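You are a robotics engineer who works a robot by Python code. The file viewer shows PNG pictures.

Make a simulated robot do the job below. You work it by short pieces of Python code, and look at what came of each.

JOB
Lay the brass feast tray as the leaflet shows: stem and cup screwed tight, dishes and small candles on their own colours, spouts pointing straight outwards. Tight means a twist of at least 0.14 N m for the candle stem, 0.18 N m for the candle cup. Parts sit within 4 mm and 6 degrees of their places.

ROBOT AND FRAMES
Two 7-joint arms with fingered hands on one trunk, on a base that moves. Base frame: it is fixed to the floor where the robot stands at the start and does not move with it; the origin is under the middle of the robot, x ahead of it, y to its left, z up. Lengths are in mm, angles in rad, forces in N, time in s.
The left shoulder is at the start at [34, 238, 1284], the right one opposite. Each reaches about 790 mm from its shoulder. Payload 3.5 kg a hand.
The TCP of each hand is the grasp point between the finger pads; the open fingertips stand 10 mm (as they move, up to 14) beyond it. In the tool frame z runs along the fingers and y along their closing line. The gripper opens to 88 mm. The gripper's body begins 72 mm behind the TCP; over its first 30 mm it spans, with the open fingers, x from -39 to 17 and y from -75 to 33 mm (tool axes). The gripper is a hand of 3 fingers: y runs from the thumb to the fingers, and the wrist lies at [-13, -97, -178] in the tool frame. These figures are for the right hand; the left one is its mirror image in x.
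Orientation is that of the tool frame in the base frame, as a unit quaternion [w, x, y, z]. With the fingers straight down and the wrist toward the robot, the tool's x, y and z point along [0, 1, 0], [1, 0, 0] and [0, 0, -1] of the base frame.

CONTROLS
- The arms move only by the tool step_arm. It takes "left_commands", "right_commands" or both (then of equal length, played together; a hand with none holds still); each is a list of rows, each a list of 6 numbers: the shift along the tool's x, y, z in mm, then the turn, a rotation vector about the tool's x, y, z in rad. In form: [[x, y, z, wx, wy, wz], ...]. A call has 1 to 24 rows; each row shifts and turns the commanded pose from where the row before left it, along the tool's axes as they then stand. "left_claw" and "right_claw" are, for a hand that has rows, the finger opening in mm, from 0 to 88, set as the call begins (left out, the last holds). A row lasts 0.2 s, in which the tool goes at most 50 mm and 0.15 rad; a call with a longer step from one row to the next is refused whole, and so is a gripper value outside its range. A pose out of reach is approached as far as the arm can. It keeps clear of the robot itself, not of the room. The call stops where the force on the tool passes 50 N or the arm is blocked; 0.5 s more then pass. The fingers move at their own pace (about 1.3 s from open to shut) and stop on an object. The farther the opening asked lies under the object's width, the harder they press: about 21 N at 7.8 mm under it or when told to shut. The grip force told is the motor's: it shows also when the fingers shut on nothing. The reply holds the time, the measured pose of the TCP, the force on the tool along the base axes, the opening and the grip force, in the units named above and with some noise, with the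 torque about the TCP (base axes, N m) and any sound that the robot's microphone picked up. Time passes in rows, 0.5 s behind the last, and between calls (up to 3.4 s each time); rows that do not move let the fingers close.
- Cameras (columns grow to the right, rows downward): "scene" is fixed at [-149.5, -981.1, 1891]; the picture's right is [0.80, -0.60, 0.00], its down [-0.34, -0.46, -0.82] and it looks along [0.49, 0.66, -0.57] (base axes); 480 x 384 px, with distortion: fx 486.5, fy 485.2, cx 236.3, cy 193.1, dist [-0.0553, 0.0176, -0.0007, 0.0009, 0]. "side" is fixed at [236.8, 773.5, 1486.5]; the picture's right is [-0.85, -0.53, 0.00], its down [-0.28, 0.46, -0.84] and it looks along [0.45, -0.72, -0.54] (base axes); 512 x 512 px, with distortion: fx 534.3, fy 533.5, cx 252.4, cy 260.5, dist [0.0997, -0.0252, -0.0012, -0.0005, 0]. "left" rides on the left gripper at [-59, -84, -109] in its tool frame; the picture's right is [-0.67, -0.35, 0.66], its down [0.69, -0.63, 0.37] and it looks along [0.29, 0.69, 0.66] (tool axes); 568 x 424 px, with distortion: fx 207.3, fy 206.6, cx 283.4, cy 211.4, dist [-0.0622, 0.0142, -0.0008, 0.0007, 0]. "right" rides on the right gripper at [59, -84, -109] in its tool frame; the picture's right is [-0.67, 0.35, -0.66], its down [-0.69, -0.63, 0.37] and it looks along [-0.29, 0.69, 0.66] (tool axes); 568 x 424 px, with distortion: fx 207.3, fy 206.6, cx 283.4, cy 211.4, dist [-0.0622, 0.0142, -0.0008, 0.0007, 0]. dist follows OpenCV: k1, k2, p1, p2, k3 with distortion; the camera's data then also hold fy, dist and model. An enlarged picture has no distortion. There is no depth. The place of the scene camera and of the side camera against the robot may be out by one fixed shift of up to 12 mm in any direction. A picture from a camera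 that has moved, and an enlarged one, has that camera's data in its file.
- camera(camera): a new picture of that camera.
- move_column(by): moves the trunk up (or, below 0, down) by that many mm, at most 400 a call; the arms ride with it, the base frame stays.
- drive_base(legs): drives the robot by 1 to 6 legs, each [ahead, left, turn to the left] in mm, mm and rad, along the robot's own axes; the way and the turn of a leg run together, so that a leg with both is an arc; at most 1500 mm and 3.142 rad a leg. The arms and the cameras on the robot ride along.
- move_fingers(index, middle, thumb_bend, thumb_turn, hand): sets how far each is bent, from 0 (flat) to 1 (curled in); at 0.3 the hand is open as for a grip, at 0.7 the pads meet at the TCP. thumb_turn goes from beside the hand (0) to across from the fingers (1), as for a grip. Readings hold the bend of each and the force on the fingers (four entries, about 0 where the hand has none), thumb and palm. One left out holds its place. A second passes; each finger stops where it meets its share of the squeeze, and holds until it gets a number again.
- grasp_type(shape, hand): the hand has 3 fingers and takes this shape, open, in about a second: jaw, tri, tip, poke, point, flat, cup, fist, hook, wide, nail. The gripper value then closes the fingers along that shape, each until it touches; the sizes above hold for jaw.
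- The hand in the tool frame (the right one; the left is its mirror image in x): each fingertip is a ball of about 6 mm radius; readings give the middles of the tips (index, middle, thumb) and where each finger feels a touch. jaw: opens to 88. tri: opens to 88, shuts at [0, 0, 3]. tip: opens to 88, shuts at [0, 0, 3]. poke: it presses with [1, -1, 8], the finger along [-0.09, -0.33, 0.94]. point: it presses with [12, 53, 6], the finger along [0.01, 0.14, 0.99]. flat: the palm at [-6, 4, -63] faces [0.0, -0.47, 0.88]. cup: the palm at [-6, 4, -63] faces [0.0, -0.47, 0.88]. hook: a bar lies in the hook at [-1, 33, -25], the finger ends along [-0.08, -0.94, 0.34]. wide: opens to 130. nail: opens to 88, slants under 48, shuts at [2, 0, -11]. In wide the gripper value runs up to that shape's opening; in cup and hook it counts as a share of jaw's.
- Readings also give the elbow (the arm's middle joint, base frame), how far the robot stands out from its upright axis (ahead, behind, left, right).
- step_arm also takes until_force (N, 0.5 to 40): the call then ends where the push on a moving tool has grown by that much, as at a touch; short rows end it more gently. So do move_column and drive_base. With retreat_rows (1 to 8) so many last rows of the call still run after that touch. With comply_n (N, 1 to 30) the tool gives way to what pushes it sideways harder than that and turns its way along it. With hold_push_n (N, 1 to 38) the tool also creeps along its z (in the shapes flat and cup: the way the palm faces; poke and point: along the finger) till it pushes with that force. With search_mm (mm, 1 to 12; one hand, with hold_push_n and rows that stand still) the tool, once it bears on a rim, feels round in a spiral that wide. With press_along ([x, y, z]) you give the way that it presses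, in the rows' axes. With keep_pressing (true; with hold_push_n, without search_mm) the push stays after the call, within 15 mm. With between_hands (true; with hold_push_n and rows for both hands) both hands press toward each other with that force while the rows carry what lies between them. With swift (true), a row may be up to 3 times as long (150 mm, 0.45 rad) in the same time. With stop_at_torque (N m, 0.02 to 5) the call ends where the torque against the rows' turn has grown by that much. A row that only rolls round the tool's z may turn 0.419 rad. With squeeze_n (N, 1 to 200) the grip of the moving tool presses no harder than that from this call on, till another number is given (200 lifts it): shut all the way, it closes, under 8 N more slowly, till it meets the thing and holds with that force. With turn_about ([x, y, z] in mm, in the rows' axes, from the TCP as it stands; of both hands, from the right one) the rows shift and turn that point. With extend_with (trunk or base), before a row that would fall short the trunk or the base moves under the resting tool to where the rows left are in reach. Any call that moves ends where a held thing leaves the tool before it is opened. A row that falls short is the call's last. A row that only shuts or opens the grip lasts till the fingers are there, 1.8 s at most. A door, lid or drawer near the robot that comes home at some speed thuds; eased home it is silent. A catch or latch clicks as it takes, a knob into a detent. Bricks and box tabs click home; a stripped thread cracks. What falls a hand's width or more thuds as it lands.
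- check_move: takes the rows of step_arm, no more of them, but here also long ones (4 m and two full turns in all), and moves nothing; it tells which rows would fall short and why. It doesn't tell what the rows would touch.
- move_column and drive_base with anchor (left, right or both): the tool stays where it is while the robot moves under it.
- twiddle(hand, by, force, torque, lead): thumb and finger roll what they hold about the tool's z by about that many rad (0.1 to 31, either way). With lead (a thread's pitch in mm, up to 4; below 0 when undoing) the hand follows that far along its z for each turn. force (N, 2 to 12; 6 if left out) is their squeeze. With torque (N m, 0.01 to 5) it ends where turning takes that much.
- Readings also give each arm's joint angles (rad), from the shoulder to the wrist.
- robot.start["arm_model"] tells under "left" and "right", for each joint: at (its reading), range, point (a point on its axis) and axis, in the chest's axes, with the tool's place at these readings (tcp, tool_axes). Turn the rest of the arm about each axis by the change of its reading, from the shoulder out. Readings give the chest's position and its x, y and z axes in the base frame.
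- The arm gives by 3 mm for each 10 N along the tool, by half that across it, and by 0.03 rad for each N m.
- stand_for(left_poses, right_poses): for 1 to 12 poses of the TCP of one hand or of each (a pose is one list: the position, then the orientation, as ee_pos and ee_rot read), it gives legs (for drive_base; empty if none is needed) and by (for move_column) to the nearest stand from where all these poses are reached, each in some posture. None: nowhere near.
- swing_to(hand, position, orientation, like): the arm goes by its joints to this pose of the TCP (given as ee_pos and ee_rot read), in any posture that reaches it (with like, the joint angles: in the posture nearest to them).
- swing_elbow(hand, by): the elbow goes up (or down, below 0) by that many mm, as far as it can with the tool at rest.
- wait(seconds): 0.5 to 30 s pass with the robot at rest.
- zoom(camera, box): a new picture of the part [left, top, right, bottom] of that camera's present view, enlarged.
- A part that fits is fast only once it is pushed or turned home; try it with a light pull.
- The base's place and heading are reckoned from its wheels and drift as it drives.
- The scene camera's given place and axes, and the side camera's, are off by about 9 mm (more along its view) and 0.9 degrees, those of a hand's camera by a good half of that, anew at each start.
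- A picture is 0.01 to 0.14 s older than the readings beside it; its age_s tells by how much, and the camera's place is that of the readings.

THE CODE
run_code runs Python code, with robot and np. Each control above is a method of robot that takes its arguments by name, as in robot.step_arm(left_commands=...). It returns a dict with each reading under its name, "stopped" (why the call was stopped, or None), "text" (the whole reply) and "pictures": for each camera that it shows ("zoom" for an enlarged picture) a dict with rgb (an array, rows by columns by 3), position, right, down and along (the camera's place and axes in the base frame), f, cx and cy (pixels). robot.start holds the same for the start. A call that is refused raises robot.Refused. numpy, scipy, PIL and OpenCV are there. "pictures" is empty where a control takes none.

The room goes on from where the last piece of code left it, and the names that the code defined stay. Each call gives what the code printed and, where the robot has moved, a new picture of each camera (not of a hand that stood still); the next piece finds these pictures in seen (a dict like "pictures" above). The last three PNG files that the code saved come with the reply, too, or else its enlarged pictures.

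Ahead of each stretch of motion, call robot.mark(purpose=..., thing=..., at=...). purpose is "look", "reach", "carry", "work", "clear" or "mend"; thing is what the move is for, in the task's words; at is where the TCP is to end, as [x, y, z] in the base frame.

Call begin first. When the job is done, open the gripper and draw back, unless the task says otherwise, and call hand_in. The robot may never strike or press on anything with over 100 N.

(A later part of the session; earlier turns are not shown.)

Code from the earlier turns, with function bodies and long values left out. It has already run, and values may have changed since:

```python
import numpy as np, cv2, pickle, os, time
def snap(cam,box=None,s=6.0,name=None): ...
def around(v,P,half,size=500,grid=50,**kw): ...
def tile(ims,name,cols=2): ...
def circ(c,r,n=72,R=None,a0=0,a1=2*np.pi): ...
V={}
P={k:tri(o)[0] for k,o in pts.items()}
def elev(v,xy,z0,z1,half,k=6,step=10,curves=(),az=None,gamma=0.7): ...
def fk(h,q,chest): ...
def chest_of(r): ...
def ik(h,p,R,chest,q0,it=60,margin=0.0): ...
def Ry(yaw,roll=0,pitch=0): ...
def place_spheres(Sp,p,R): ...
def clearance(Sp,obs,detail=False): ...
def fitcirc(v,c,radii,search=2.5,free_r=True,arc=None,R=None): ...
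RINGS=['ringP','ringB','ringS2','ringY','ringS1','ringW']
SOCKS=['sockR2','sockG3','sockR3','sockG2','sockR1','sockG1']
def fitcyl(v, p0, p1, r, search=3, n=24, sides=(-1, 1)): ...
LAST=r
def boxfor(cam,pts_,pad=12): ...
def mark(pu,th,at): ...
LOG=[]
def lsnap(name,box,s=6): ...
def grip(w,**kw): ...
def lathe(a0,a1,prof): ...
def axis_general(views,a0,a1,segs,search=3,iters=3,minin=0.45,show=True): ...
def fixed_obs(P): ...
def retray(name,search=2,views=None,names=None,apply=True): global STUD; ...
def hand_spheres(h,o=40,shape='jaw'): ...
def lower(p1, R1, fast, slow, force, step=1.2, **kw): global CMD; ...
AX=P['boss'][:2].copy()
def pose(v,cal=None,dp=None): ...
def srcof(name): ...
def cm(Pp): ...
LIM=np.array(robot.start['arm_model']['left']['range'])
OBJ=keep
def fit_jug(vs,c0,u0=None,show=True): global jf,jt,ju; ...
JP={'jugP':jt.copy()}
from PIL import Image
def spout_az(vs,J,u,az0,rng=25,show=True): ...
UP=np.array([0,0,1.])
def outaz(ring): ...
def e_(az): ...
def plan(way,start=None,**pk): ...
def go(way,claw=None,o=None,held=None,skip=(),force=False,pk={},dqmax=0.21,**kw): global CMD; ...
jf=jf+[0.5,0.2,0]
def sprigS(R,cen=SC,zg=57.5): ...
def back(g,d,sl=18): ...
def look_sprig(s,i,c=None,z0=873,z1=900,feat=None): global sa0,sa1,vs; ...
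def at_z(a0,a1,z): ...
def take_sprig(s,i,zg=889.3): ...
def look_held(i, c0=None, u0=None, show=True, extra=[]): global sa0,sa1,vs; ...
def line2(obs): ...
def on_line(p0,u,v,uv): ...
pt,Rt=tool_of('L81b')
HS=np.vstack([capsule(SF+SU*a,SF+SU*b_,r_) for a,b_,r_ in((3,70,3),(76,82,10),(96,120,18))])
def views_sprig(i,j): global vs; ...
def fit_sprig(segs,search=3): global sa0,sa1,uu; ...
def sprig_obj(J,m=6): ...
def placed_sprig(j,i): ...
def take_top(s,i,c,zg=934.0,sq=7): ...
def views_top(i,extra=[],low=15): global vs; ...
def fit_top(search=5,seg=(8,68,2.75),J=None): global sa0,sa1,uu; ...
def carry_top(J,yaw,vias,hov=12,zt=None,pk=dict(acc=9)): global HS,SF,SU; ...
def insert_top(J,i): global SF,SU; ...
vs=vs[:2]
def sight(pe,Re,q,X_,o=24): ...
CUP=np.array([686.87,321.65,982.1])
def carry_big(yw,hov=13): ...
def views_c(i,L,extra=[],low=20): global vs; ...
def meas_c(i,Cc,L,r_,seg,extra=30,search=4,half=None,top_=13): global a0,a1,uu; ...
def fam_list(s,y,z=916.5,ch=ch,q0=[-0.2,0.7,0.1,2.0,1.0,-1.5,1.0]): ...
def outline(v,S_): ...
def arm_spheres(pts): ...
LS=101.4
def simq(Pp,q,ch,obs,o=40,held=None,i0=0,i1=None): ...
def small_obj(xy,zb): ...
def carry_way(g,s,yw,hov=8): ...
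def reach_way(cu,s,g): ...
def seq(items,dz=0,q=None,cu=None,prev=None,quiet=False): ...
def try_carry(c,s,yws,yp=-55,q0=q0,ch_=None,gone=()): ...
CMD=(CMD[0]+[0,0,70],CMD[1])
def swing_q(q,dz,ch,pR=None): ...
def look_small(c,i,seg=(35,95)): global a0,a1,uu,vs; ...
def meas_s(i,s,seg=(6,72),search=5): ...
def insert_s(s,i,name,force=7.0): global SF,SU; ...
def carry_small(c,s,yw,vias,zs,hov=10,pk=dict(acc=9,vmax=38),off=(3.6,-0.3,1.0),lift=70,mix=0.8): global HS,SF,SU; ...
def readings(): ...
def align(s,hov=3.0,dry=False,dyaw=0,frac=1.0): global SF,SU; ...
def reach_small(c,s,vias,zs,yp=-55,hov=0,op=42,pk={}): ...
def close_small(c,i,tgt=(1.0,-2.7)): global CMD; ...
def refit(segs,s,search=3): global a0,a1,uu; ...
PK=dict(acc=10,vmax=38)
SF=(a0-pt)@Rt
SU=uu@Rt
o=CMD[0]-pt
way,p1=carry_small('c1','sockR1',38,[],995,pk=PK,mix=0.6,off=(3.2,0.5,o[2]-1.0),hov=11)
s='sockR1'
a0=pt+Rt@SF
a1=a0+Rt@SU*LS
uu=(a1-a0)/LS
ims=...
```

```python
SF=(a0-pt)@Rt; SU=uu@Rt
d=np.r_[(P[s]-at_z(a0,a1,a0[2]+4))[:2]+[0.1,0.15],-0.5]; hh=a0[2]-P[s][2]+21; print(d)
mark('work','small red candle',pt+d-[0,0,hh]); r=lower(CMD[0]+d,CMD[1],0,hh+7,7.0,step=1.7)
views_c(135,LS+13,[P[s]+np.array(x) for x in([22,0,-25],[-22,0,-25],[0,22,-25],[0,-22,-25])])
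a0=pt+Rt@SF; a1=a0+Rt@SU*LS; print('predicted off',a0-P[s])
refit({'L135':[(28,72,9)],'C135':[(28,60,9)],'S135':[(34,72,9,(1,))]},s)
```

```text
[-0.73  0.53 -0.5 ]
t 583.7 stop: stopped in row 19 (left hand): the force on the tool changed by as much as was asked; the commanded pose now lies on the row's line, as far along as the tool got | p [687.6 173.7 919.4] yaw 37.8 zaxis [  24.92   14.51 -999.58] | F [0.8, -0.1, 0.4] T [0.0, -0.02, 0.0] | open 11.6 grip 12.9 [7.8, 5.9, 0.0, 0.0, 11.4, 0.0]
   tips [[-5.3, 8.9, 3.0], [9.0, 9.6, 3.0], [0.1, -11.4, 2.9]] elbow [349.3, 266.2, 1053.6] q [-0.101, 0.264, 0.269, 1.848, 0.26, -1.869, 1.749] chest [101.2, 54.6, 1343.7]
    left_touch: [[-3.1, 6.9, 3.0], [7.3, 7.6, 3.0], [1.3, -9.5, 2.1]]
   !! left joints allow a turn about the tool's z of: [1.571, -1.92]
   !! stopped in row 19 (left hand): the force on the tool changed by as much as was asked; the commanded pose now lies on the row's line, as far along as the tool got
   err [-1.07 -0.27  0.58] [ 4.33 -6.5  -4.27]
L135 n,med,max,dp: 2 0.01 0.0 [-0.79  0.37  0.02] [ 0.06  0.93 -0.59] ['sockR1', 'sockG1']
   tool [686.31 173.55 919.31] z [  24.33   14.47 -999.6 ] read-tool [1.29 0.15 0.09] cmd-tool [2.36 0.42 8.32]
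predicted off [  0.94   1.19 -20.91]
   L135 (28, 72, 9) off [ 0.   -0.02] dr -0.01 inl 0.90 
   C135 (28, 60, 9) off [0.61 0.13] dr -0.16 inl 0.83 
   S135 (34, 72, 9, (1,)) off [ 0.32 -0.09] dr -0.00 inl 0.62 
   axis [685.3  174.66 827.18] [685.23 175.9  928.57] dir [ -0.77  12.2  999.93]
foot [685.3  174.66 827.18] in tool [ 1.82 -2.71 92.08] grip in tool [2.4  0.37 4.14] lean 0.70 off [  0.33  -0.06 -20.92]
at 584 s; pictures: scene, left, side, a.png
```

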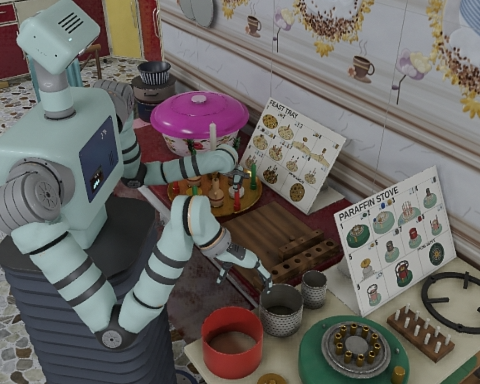

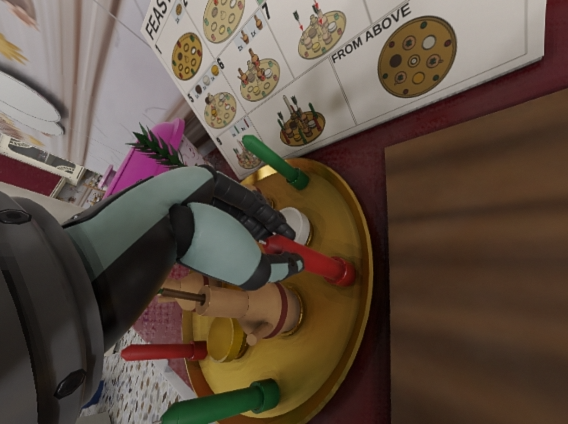

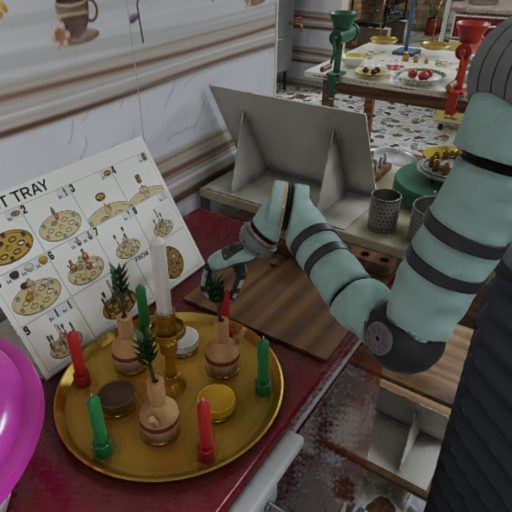

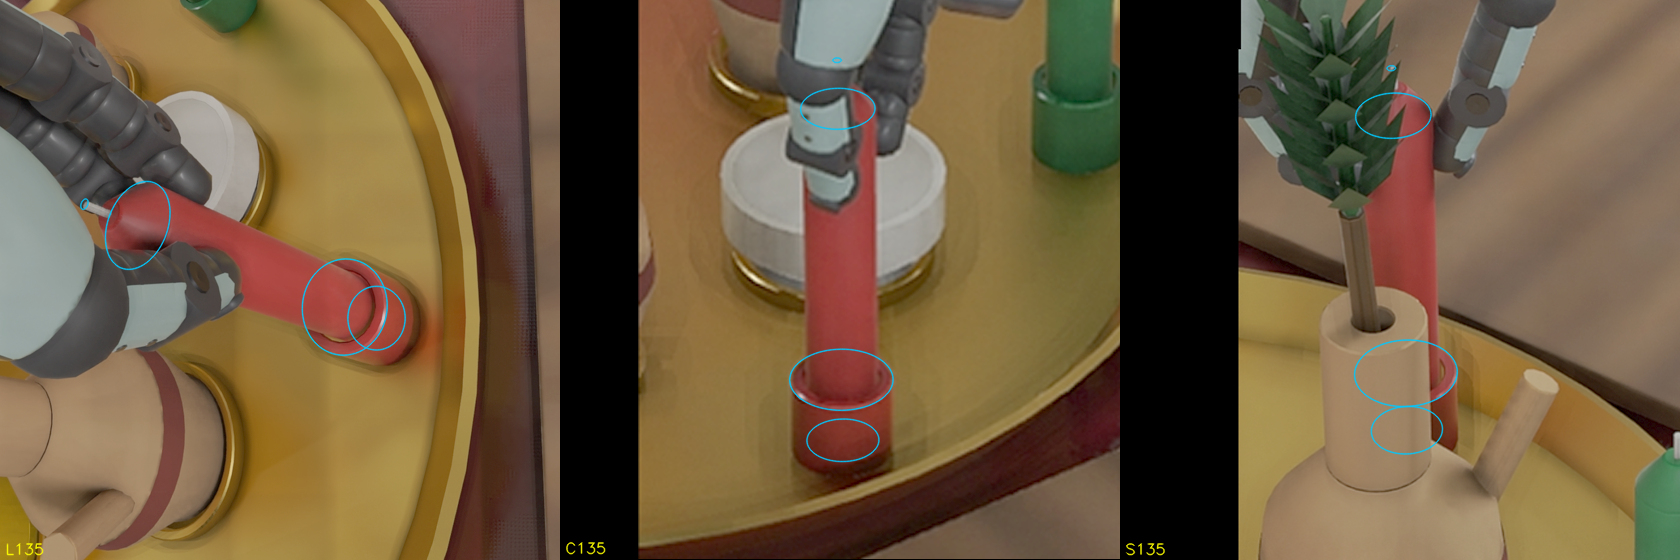

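```python
OBJ['psockR1']=small_obj(P['sockR1'],827.3); ch=chest_of(LAST); obs={k:v for k,v in {**fixed_obs(P),**OBJ}.items() if k!='psockR1'}
keyp=[JP[j]+[0,0,h] for j in JP for h in(0,95)]+[P[k]+[0,0,h] for k in SOCKS for h in(0,95)]+[CUP+[0,0,130]]
for tgt,yw in (((640,-40,1030),20),((600,-60,1040),10),((680,-60,1020),20),((560,-60,1040),0),((620,-100,1030),10),((700,-20,1010),38)):
    w=[(CMD[0]+[0,0,80],CMD[1],(32,40)),(np.array(tgt,float),Ry(yw),0)]; Pp=plan(w,acc=12,vmax=38); q,t=simq([(p-[2,0,8],R) for p,R in Pp],LAST['left_joint angles'],ch,obs,42)
    sg=np.array([sight(Pp[-1][0],Pp[-1][1],q,x,42) for x in keyp]); print(tgt,yw,t,'sight',sg.min(0))
```

```text
(640, -40, 1030) 20 n11 ok1 h:23/sjugA/0 a:79/sjugA/0 lim(0.4, 2) q6>1.88 dq0.12 elb[ 369  121 1061] q[ 0.3 -0.   0.   1.9  0.2 -2.3  1.7] sight [-31 198]
(600, -60, 1040) 10 n12 ok1 h:23/sjugA/0 a:79/sjugA/0 lim(0.37, 2) q6>1.88 dq0.12 elb[ 350  126 1056] q[ 0.2 -0.  -0.1  2.   0.3 -2.3  1.7] sight [-41 207]
(680, -60, 1020) 20 n12 ok1 h:23/sjugA/0 a:79/sjugA/0 lim(0.47, 2) q6>1.88 dq0.11 elb[ 405  113 1074] q[ 0.4  0.1  0.1  1.7  0.2 -2.2  1.7] sight [-36 187]
(560, -60, 1040) 0 n12 ok1 h:23/sjugA/0 a:79/sjugA/0 lim(0.31, 4) q6>1.88 dq0.13 elb[ 330  151 1048] q[ 0.1 -0.  -0.2  2.2  0.3 -2.3  1.6] sight [-37 203]
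(620, -100, 1030) 10 n13 ok1 h:23/sjugA/0 a:79/sjugA/0 lim(0.38, 2) q6>1.88 dq0.11 elb[ 374  104 1067] q[ 0.3 -0.  -0.1  1.8  0.2 -2.3  1.7] sight [-32 209]
(700, -20, 1010) 38 n10 ok1 h:23/sjugA/0 a:79/sjugA/0 lim(0.43, 2) q6>1.88 dq0.13 elb[ 405  100 1079] q[ 0.4  0.   0.2  1.6  0.1 -2.3  1.9] sight [-43 175]
at 584 s; pictures: none, as the robot has not moved
```

```python
res=[]; q0=np.array(LAST['left_joint angles'])
for x in (520,570,620,680,740):
  for y in (20,-40,-100,-160):
    for zt in (960,1000,1050):
      for yw in (0,25,45):
        tg=np.array([x,y,zt],float); R=Ry(yw); q=q0.copy(); okk=True
        for t in (0.33,0.66,1.0):
            q,ok=ik('left',CMD[0]+(tg-CMD[0])*t,Ry(38+(yw-38)*t),ch,q); okk&=ok
        if not okk: continue
        m=np.minimum(q-LIM[:,0],LIM[:,1]-q).min()
        S_=np.vstack([arm_spheres(fk('left',q,ch)[2]),place_spheres(hand_spheres('left',42),tg,R)]); C=pose(V['C0'])[0]; ds=[]
        for X_ in keyp:
            u=X_-C; Ln=np.linalg.norm(u); u=u/Ln; t=np.clip((S_[:,:3]-C)@u,0,Ln); ds.append((np.linalg.norm(S_[:,:3]-C-t[:,None]*u,axis=1)-S_[:,3]).min())
        res.append((round(min(ds)),x,y,zt,yw,round(m,2),int((np.array(ds)<10).sum()),np.round(ds).astype(int)))
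res.sort(key=lambda a:(a[6],-a[0]))
for a in res[:10]: print(a)
print(SOCKS,list(JP))
```

```text
(-5, 520, -160, 960, 45, np.float64(0.01), 2, array([106, 159,  93, 108,  63, 122,  90, 139,  93, 107,  28,  41,  -5,  52,   0,  51,  44,  96, 176]))
(-17, 520, -160, 960, 25, np.float64(0.09), 2, array([ 95, 149, 106, 119,  57, 110,  76, 127,  89, 119,  42,  54, -10,  48, -17,  38,  44,  94, 187]))
(-28, 520, -160, 1000, 45, np.float64(0.0), 2, array([ 73, 125,  88, 104,  40,  97,  58, 105,  75, 103,  22,  36, -21,  36, -28,  20,  11,  62, 173]))
(-29, 520, -100, 960, 25, np.float64(0.15), 2, array([ 73, 129,  87, 137,  20,  78,  53, 104,  68, 116,  27,  79, -29,  28, -12,  21,  48,  88, 164]))
(-30, 520, -160, 960, 0, np.float64(0.29), 2, array([ 80, 135,  91, 118,  30,  87,  60, 112,  71, 118,  24,  50, -30,  30, -17,  26,  48,  90, 172]))
(-36, 520, -100, 960, 45, np.float64(0.0), 2, array([ 77, 133,  99, 131,  40,  93,  58, 111,  79, 133,  38,  72, -19,  39, -36,  20,  32,  79, 176]))
(-20, 570, -160, 960, 45, np.float64(0.05), 3, array([101, 157,  68,  88,  49, 109,  82, 135,  65,  85,  -3,  16, -20,  39, -14,  42,  32,  83, 159]))
(-26, 570, -160, 960, 25, np.float64(0.18), 3, array([ 88, 141,  78,  97,  43, 104,  73, 121,  76,  94,   7,  25, -26,  34, -22,  32,  18,  72, 168]))
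(-33, 570, -100, 960, 45, np.float64(0.08), 3, array([ 70, 125,  92, 110,  34,  94,  55, 104,  72, 110,  29,  43, -27,  31, -33,  15,   0,  55, 178]))
(-44, 520, -160, 1000, 25, np.float64(0.05), 3, array([ 60, 114,  88, 117,  29,  78,  42,  92,  68, 118,  31,  52, -26,  30, -44,   4,  16,  62, 156]))
['sockR2', 'sockG3', 'sockR3', 'sockG2', 'sockR1', 'sockG1'] ['jugP', 'jugB', 'jugA']
at 584 s; pictures: none, as the robot has not moved
```

```python
w=[(CMD[0]+[0,0,78],CMD[1],(30,40)),(np.array([565,-110,1000.]),Ry(10),0)]; PKf=dict(acc=12,vmax=38); Pp=plan(w,**PKf)
for op in (42,70): print(op,simq([(p-[2,0,8],R) for p,R in Pp],LAST['left_joint angles'],ch,obs,op)[1],[int(clearance(place_spheres(hand_spheres('left',op),p-[2,0,8],R),{'a':OBJ['psockR1']},True)[0]) for p,R in Pp[:7]])
cm(Pp)
mark('clear','small red candle',[563,-110,992]); grip(42)
r=go(w,claw=70,skip=('psockR1',),pk=PKf)
```

```text
42 n13 ok1 h:23/sjugA/0 a:79/sjugA/0 lim(0.32, 2) q6>1.88 dq0.13 elb[ 333  114 1056] q[ 0.2 -0.1 -0.2  1.9  0.1 -2.2  1.8] [9, 9, 15, 37, 46, 62, 89]
70 n13 ok1 h:23/sjugA/0 a:79/sjugA/0 lim(0.32, 2) q6>1.88 dq0.13 elb[ 333  114 1056] q[ 0.2 -0.1 -0.2  1.9  0.1 -2.2  1.8] [23, 23, 27, 47, 47, 57, 84]
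every row is in reach
t 585.2 stop: None | p [687.1 173.3 918.2] yaw 37.8 zaxis [  24.92   14.51 -999.58] | F [0.1, -0.8, -0.5] T [0.0, 0.01, 0.01] | open 40.5 grip 0.0 [0.0, 0.0, 0.0, 0.1, 0.0, 0.0]
   tips [[-5.6, 25.4, 3.6], [9.5, 25.3, 3.2], [-0.3, -27.0, 2.5]] elbow [349.3, 266.2, 1053.6] q [-0.103, 0.265, 0.267, 1.847, 0.26, -1.868, 1.749] chest [101.5, 54.7, 1343.7]
    left_mean force: [-0.12, 0.06, 0.81]
   !! left joints allow a turn about the tool's z of: [1.571, -1.92]
rows 13 ik True {'hand': (24.2, 'sjugA', 'row0', 100), 'arm': (81.4, 'sjugA', 'row0', 2), 'held': (999,)} end elbow [ 335.39  110.83 1057.63] q [ 0.22 -0.09 -0.21  1.88  0.15 -2.25  1.78]
   max dq 0.13
t 588.3 stop: None | p [ 560.3 -111.   989.7] yaw 9.8 zaxis [   2.33    5.88 -999.98] | F [0.2, -0.2, 0.6] T [0.0, 0.01, 0.01] | open 69.0 grip 0.1 [0.0, 0.0, 0.0, 0.0, 0.1, 0.0]
   tips [[-5.1, 41.6, 2.6], [8.6, 41.4, 3.2], [0.4, -40.8, 3.1]] elbow [354.5, 128.2, 1055.0] q [0.225, 0.01, -0.297, 1.88, 0.291, -2.33, 1.943] chest [101.7, 52.6, 1341.4]
   !! left joints allow a turn about the tool's z of: [6.109, -0.175]
   err [ -4.7  -1.  -10.3] [ 5.88 -2.32 -3.2 ]
at 588 s; pictures: scene, left, side
```

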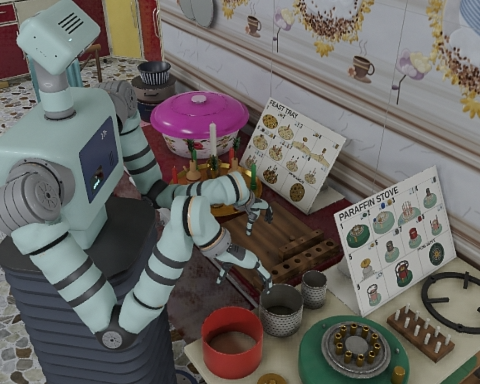

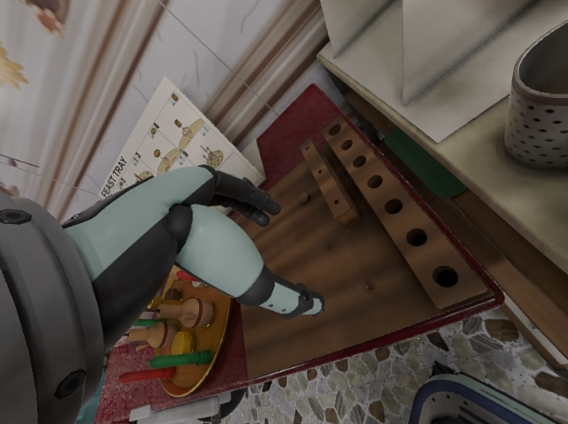

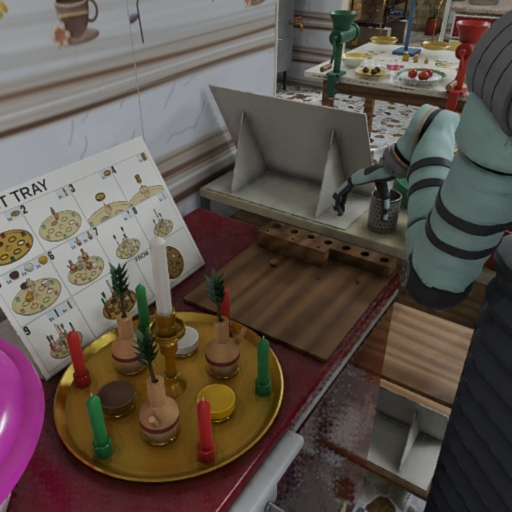

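```python
tb=[[AX[0]+dx,AX[1]+dy,826] for dx in(-170,170) for dy in(-170,170)]+[[*JP[j][:2],1040] for j in JP]+[[*AX[:2],1125]]
snap('scene',boxfor('scene',tb,pad=4),name='C136'); snap('side',boxfor('side',tb,pad=4),name='S136')
retray('x',views=['S136'],names=SOCKS)
Image.fromarray(V['C136'].img).save('a.png'); Image.fromarray(cv2.resize(V['S136'].img,None,fx=0.75,fy=0.75,interpolation=cv2.INTER_AREA)).save('b.png')
print(srcof('spout_az')); print(srcof('outaz')); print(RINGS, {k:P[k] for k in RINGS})
```

```text
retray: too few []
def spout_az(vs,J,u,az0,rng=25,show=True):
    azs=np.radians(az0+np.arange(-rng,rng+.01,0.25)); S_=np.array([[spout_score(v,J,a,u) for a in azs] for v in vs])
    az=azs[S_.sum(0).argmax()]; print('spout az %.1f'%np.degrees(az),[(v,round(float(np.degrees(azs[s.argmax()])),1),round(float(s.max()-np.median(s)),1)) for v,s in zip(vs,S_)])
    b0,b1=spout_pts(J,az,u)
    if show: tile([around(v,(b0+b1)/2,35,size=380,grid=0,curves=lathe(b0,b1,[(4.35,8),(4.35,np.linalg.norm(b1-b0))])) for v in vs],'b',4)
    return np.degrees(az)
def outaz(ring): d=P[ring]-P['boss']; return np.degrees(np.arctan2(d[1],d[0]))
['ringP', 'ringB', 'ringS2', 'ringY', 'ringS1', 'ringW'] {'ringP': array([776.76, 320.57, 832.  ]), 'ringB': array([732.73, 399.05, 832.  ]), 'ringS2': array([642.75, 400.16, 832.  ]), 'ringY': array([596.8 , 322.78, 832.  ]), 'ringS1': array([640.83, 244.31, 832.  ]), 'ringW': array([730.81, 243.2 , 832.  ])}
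at 588 s; pictures: a.png, b.png
```

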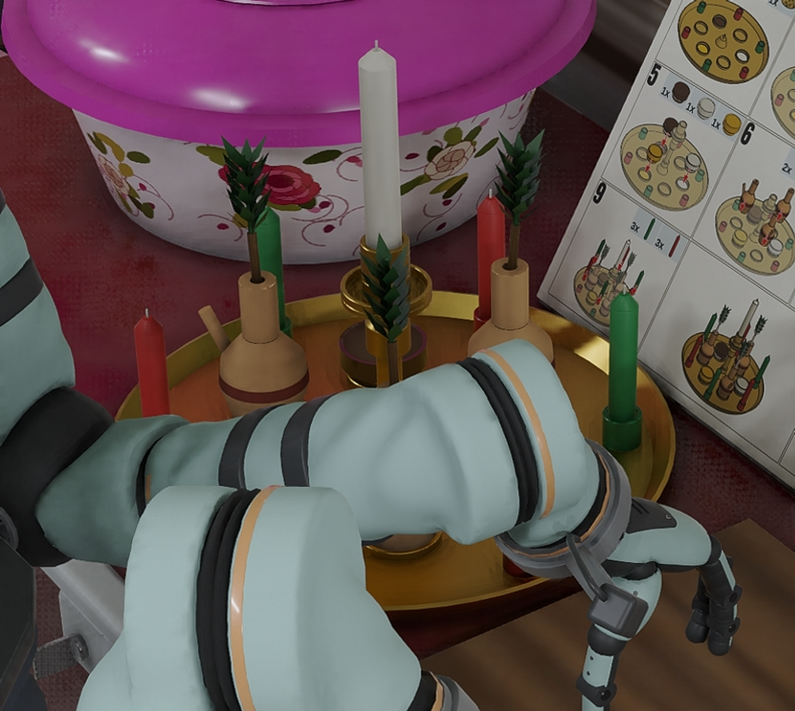

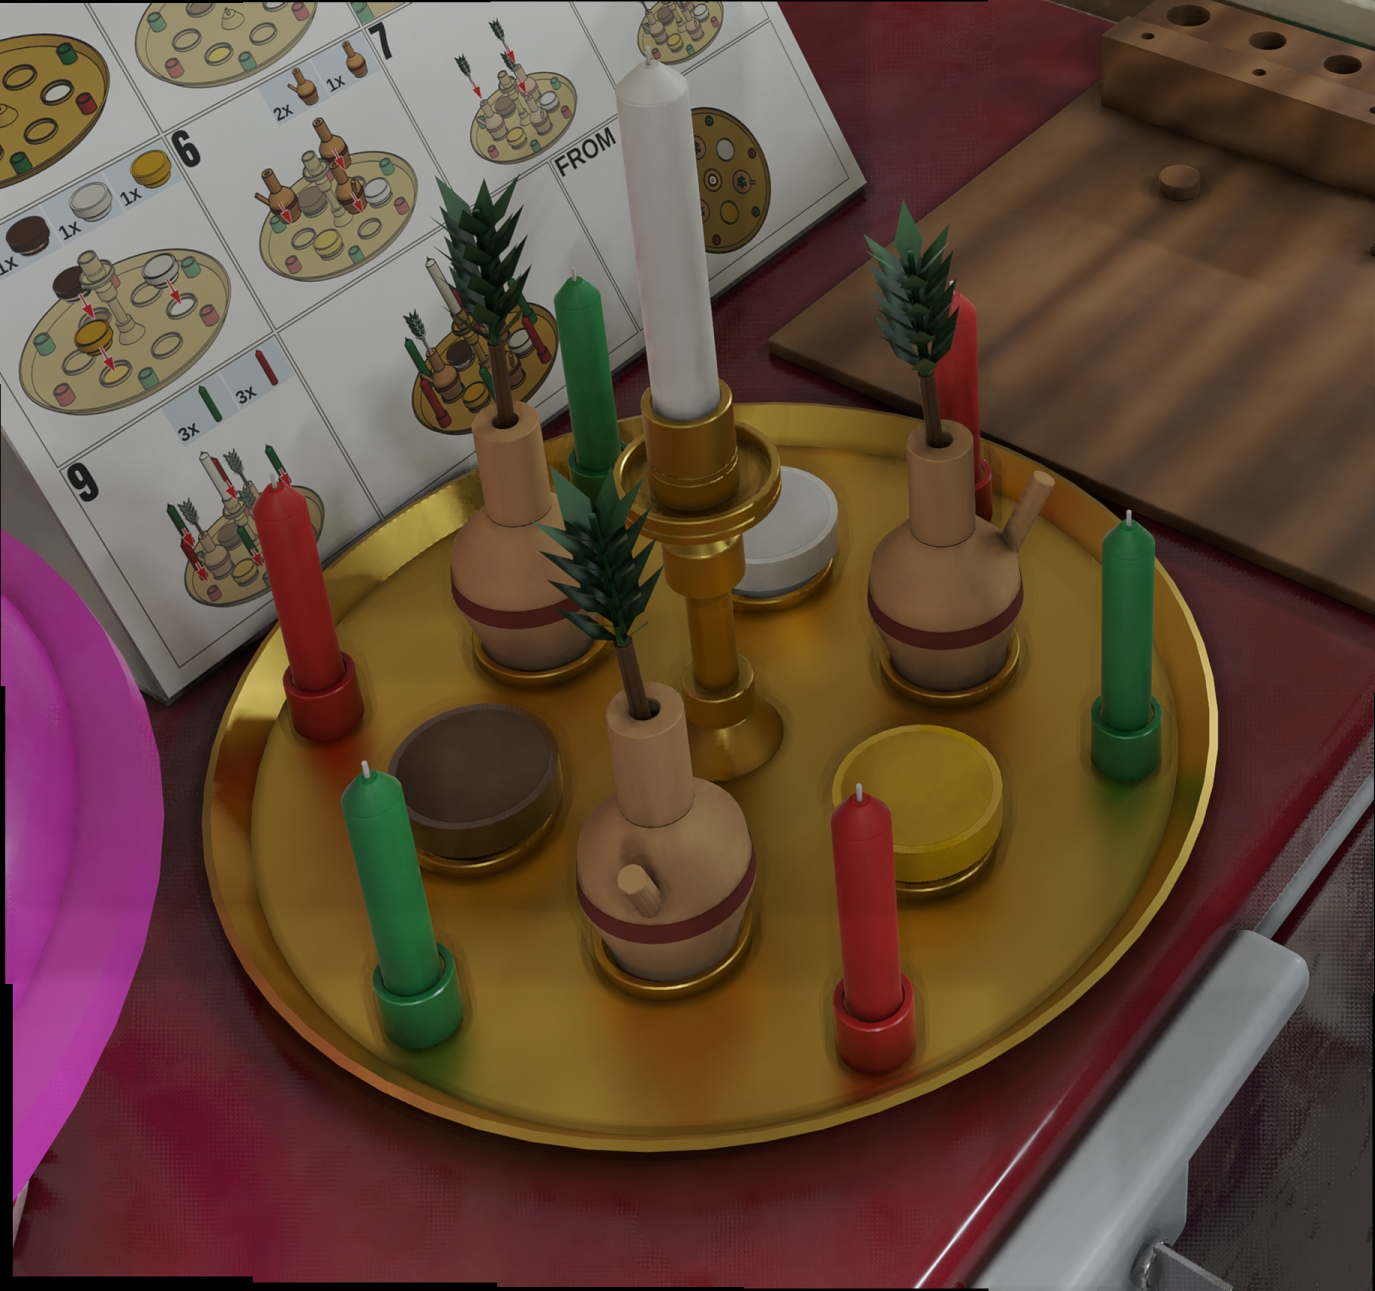

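```python
def warp_to(src,dst):
    a,b=V[src],V[dst]; k=b.f/a.f; M=np.array([[k,0,b.cx-k*a.cx],[0,k,b.cy-k*a.cy]]); return cv2.warpAffine(a.img,M,b.img.shape[1::-1],flags=cv2.INTER_CUBIC)
A_=cv2.GaussianBlur(warp_to('S96','S136'),(0,0),1.2).astype(np.float32); B_=cv2.GaussianBlur(V['S136'].img,(0,0),1.2).astype(np.float32)
msk=A_.sum(2)>10; g=np.median(B_[msk]/np.maximum(A_[msk],1),axis=0); D=np.abs(A_*g-B_).max(2)*msk
Image.fromarray(cv2.resize(np.clip(D*6,0,255).astype(np.uint8),None,fx=0.6,fy=0.6,interpolation=cv2.INTER_AREA)).save('b.png')
for k in SOCKS:
    f=fitcirc('S136',P[k],[12.85],1.5,free_r=False,arc=(100,260)); print(k,None if f is None else (np.round(f[0]-P[k],2),round(f[2],2)))
RG={'jugP':'ringP','jugB':'ringS2','jugA':'ringS1'}
for j in JP:
    fit_jug(['S136','C96','S96'],JP[j],UP,show=False); print('  ',j,'foot off ring',(jf-P[RG[j]])[:2],'|%.1f|'%np.linalg.norm((jf-P[RG[j]])[:2]))
    if j!='jugP': az=spout_az(['S136','C96'],jt,ju,outaz(RG[j]),show=False); print('   spout error %.1f'%(az-outaz(RG[j])))
ims=[]
for j in JP:
    J=JP[j]; vv=['S136','C136'] if j!='jugA' else ['S136','C96']
    a0,a1=axis_general(vv,J-[0,0,40],J+[0,0,85.7],[(44,69,2.75)],search=5,minin=0.3); u=(a1-a0)/125.7
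    print(j,'lean %.1f'%np.degrees(np.arccos(u[2])),'foot off',a0-J,'at rim',at_z(a0,a1,932)-J)
    ims+=[elev(v,J,915,1040,26,k=5,curves=lathe(a0,a1,[(2.75,70.5),(1.5,125)])) for v in ['S136','C136']]
tile(ims,'a',6)
```

```text
sockR2 (array([ 0.12, -0.08,  0.  ]), np.float64(0.86))
sockG3 (array([ 0.14, -0.08,  0.  ]), np.float64(0.94))
sockR3 (array([ 0.11, -0.02,  0.  ]), np.float64(0.87))
sockG2 (array([0.08, 0.01, 0.  ]), np.float64(0.87))
sockR1 (array([-0.11,  0.04,  0.  ]), np.float64(0.31))
sockG1 (array([ 1.7, -0.3,  0. ]), np.float64(0.43))
   body [778.52 320.62 931.89] tilt [ 4.73 -4.6 ] [('S136', 4.4, 0.64), ('S136', 12.1, 0.63), ('S136', 12.1, 0.31), ('S136', 28.18, 0.82), ('S136', 28.67, 0.73), ('C96', 4.4, 0.27), ('C96', 12.1, 0.38), ('C96', 12.1, 1.0), ('C96', 28.18, 0.97), ('C96', 28.67, 1.0), ('S96', 4.4, 0.52), ('S96', 12.1, 0.64), ('S96', 12.1, 0.26), ('S96', 28.18, 0.78), ('S96', 28.67, 0.7)]
top [778.52 320.62 931.89] foot [778.02 321.11 825.9 ] tilt deg 0.38
   jugP foot off ring [1.26 0.54] |1.4|
   body [641.48 400.28 931.84] tilt [ 3.83 -4.82] [('S136', 4.4, 0.55), ('S136', 12.1, 0.71), ('S136', 12.1, 0.83), ('S136', 28.18, 0.7), ('S136', 28.67, 1.0), ('C96', 4.4, 0.7), ('C96', 12.1, 0.76), ('C96', 12.1, 0.6), ('C96', 28.18, 0.97), ('C96', 28.67, 1.0), ('S96', 4.4, 0.48), ('S96', 12.1, 0.78), ('S96', 12.1, 0.54), ('S96', 28.18, 0.95), ('S96', 28.67, 1.0)]
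top [641.48 400.28 931.84] foot [641.07 400.79 825.84] tilt deg 0.35
   jugB foot off ring [-1.68  0.63] |1.8|
spout az 122.0 [('S136', 122.3, 11.9), ('C96', 121.0, 12.6)]
   spout error 2.8
   body [641.68 244.33 931.88] tilt [ 2.42 -4.28] [('S136', 4.4, 0.45), ('S136', 12.1, 0.76), ('S136', 12.1, 0.2), ('S136', 28.18, 1.0), ('S136', 28.67, 0.92), ('C96', 4.4, 0.73), ('C96', 12.1, 0.69), ('C96', 12.1, 0.37), ('C96', 28.18, 0.97), ('C96', 28.67, 1.0), ('S96', 4.4, 0.42), ('S96', 12.1, 0.79), ('S96', 12.1, 0.43), ('S96', 28.18, 1.0), ('S96', 28.67, 0.95)]
top [641.68 244.33 931.88] foot [641.42 244.78 825.88] tilt deg 0.28
   jugA foot off ring [0.59 0.47] |0.8|
spout az -123.5 [('S136', -123.5, 7.8), ('C96', -124.0, 5.2)]
   spout error -2.8
   S136 (44, 69, 2.75) off [-0.05  0.07] dr 0.01 inl 0.71 
   C136 (44, 69, 2.75) off [1.17 0.99] dr 0.74 inl 0.62 X
   axis [778.39 320.68 891.98] [ 777.23  319.3  1017.67] dir [ -9.22 -11.02 999.9 ]
jugP lean 0.8 foot off [ -0.05  -0.06 -40.  ] at rim [-0.42 -0.5   0.02]
   S136 (44, 69, 2.75) off [ 0.01 -0.02] dr 0.00 inl 0.92 
   C136 (44, 69, 2.75) off [ 0.04 -0.02] dr 0.07 inl 0.98 
   axis [641.43 398.8  892.07] [ 642.62  409.24 1017.33] dir [  9.44  83.03 996.5 ]
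jugB lean 4.8 foot off [  0.05  -1.65 -39.88] at rim [0.43 1.68 0.06]
   S136 (44, 69, 2.75) off [ 0.15 -0.18] dr -0.07 inl 0.67 
   C96 (44, 69, 2.75) off [ 0.21 -0.17] dr 0.30 inl 0.62 
   axis [641.44 243.42 892.03] [ 644.71  250.98 1017.46] dir [ 26.04  60.14 997.85]
jugA lean 3.8 foot off [ -0.15  -1.   -39.94] at rim [0.9  1.41 0.04]
at 588 s; pictures: b.png, a.png
```

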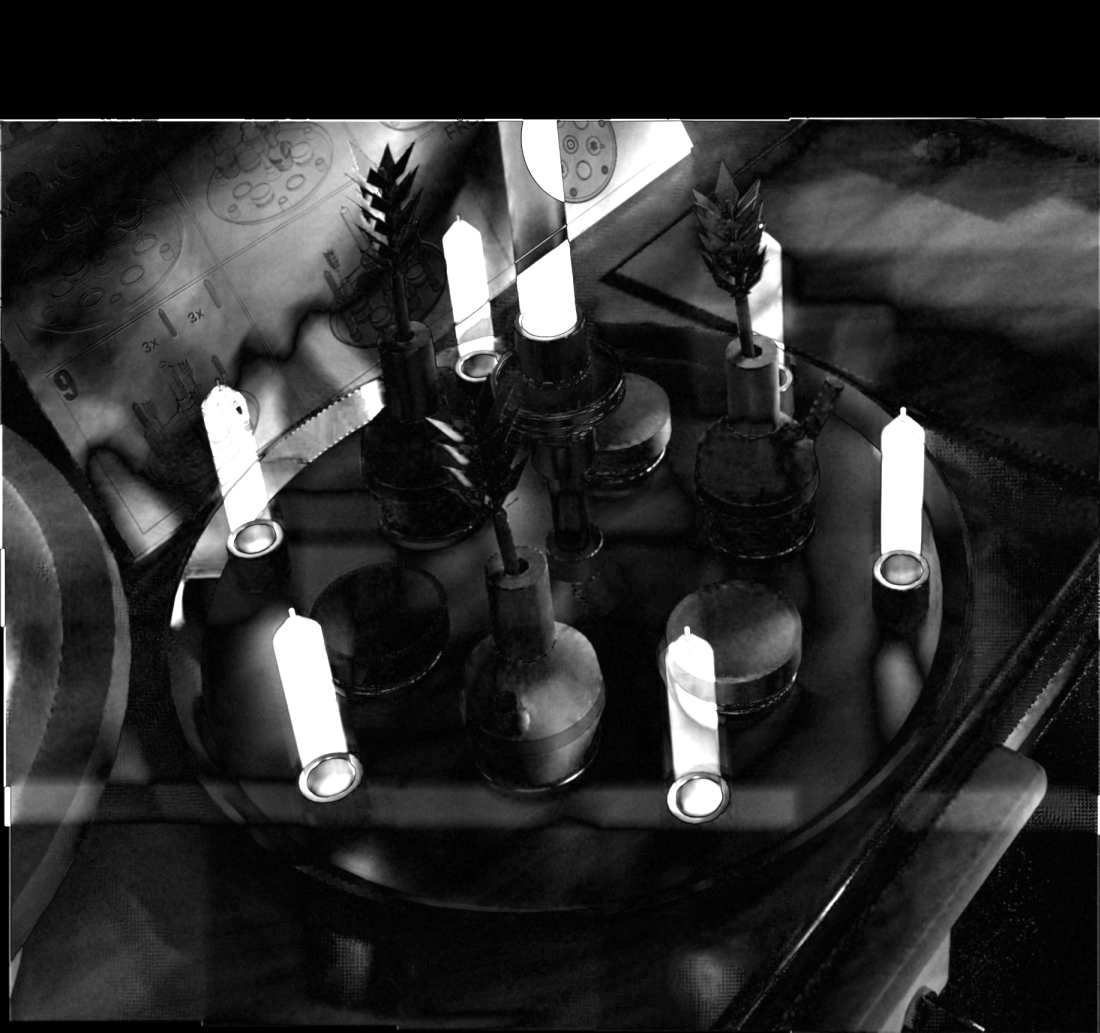

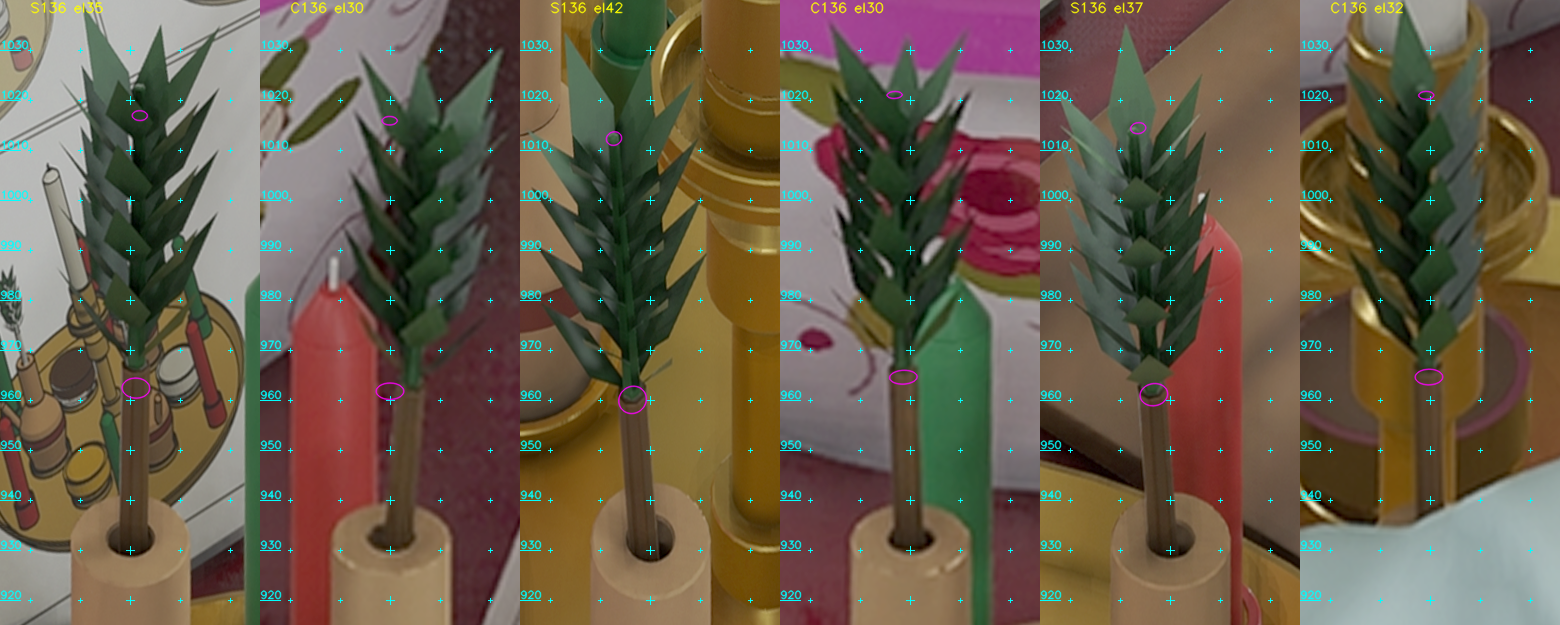

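```python
J=JP['jugP']; u0=np.array([0.055,-0.055,0.997]); f0=J+[-1.1,1.1,-40]
a0,a1=axis_general(['S136','C136','C96'][:2],f0,f0+u0*125.7,[(44,69,2.75)],search=1.2,minin=0.3); u=(a1-a0)/125.7
print('jugP lean %.1f'%np.degrees(np.arccos(u[2])),'foot off',a0-J,'at rim',at_z(a0,a1,932)-J)
tile([elev(v,J,915,1040,26,k=5,curves=lathe(a0,a1,[(2.75,70.5),(1.5,125)])) for v in ['S136','C136']],'b',2)
# candles: wick tips from two or more views
lsnap('L136',boxfor('left',[P[k]+[0,0,h] for k in('sockR3','sockG2','sockG3','sockR1') for h in(-20,100)],pad=10))
ims=[]
for k in SOCKS:
    for v in ('S136','C136'):
        ims.append(elev(v,P[k],918,950,13,k=8,step=5,gamma=0.6,curves=lathe(P[k]-[0,0,21],P[k],[(9,LS)])))
tile(ims,'a',6)
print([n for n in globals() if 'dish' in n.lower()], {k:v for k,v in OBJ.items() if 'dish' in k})
```

```text
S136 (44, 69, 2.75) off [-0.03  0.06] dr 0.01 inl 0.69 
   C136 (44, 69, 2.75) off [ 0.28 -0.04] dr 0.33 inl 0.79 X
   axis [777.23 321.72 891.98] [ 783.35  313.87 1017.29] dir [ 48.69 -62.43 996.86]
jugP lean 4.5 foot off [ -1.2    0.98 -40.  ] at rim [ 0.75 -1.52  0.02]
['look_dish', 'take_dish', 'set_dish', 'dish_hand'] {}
at 588 s; pictures: b.png, a.png
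```

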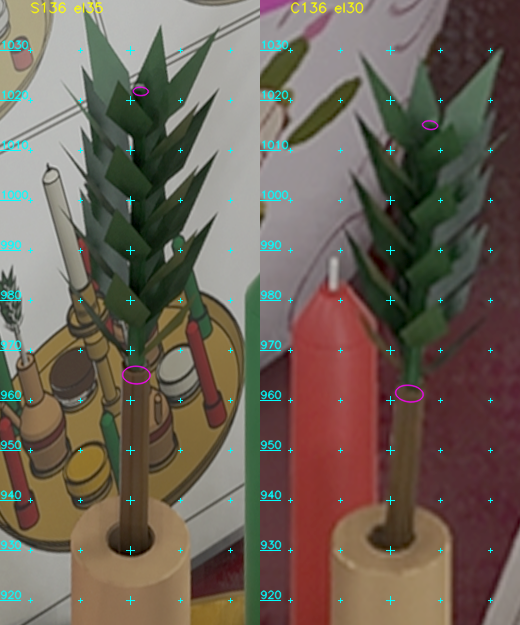

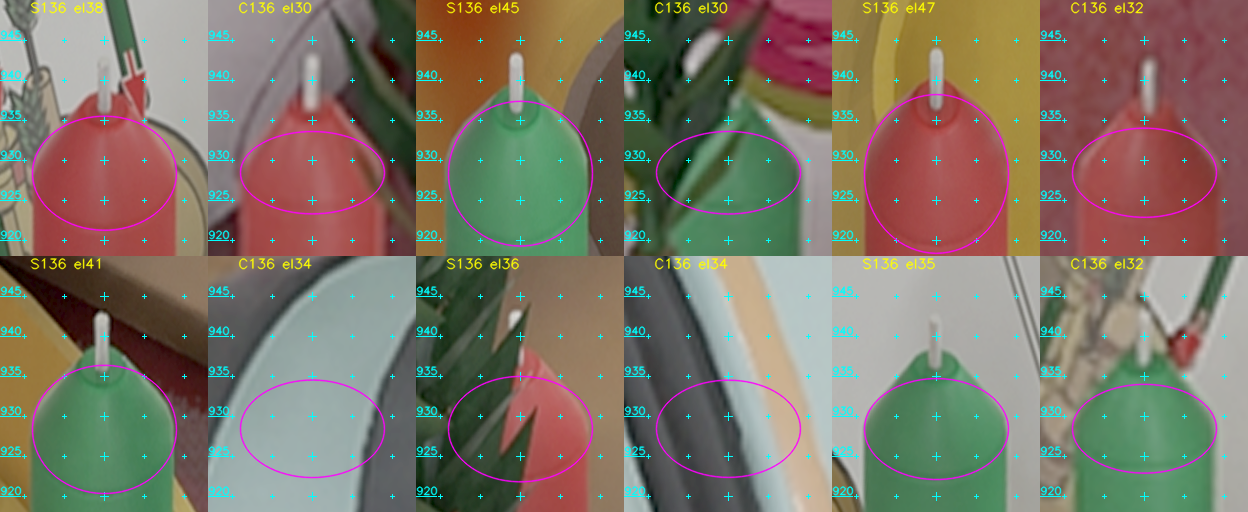

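```python
ims=[]
for cam in ('scene','side'):
    a=robot.start['pictures'][cam]['rgb']; b=robot.camera(camera=cam)['pictures'][cam]['rgb']
    A_=cv2.GaussianBlur(a,(0,0),0.8).astype(np.float32); B_=cv2.GaussianBlur(b,(0,0),0.8).astype(np.float32); g=np.median(B_/np.maximum(A_,1),axis=(0,1))
    D=np.clip(np.abs(A_*g-B_).max(2)*4,0,255).astype(np.uint8)
    ims+=[cv2.resize(x,(600,int(600*a.shape[0]/a.shape[1]))) for x in (a,b,np.dstack([D]*3))]
tile(ims,'a',3)
mx=max(np.linalg.norm(r['left_ft_force']) for fn,kw,r in LOG if 'left_ft_force' in r); print('largest force read',mx)
print([ (i,l) for i,(fn,kw,r) in enumerate(LOG) for l in r['text'].split('\n') if any(w in l.lower() for w in('sound','thud','crack','click','heard'))])
```

```text
largest force read 5.025932749251625
[]
at 588 s; pictures: a.png
```

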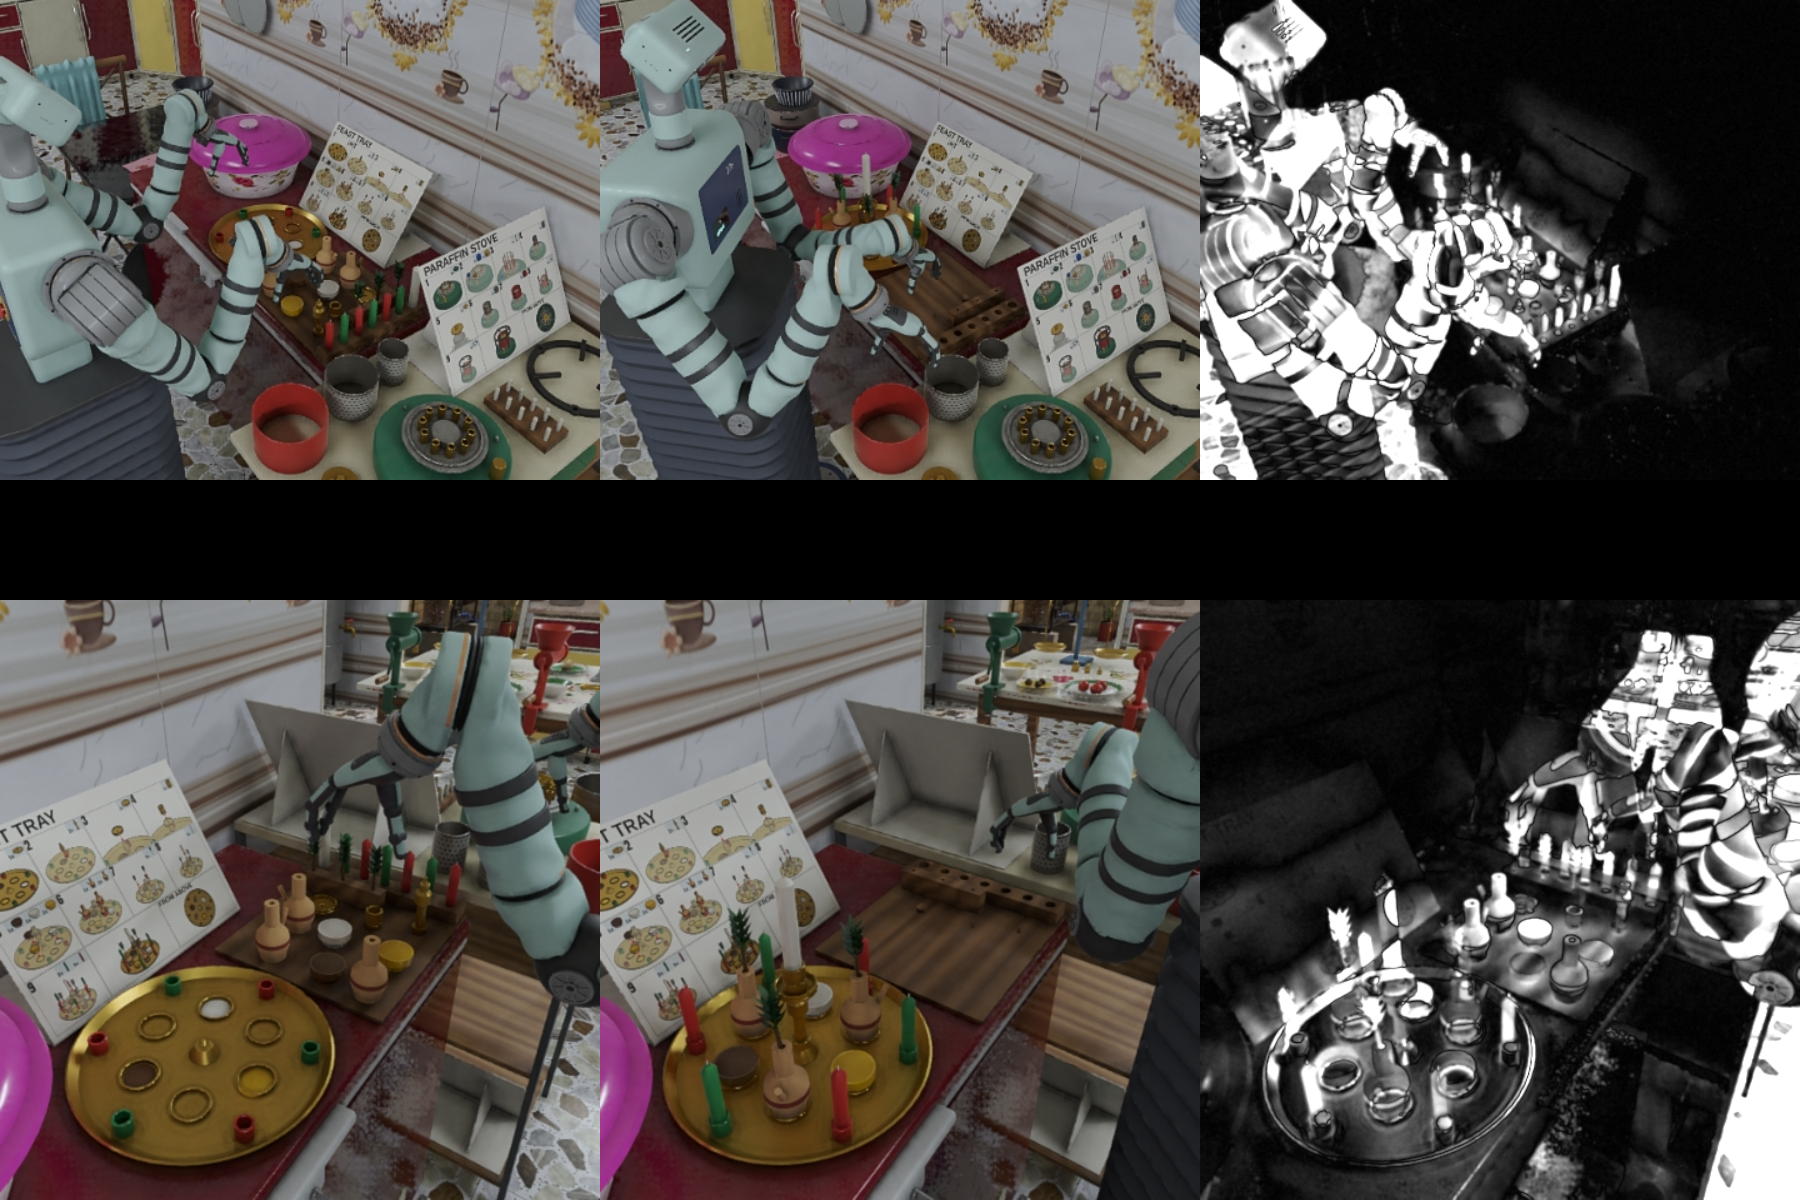

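Request:
hand_in()

```text
Handed in.
```

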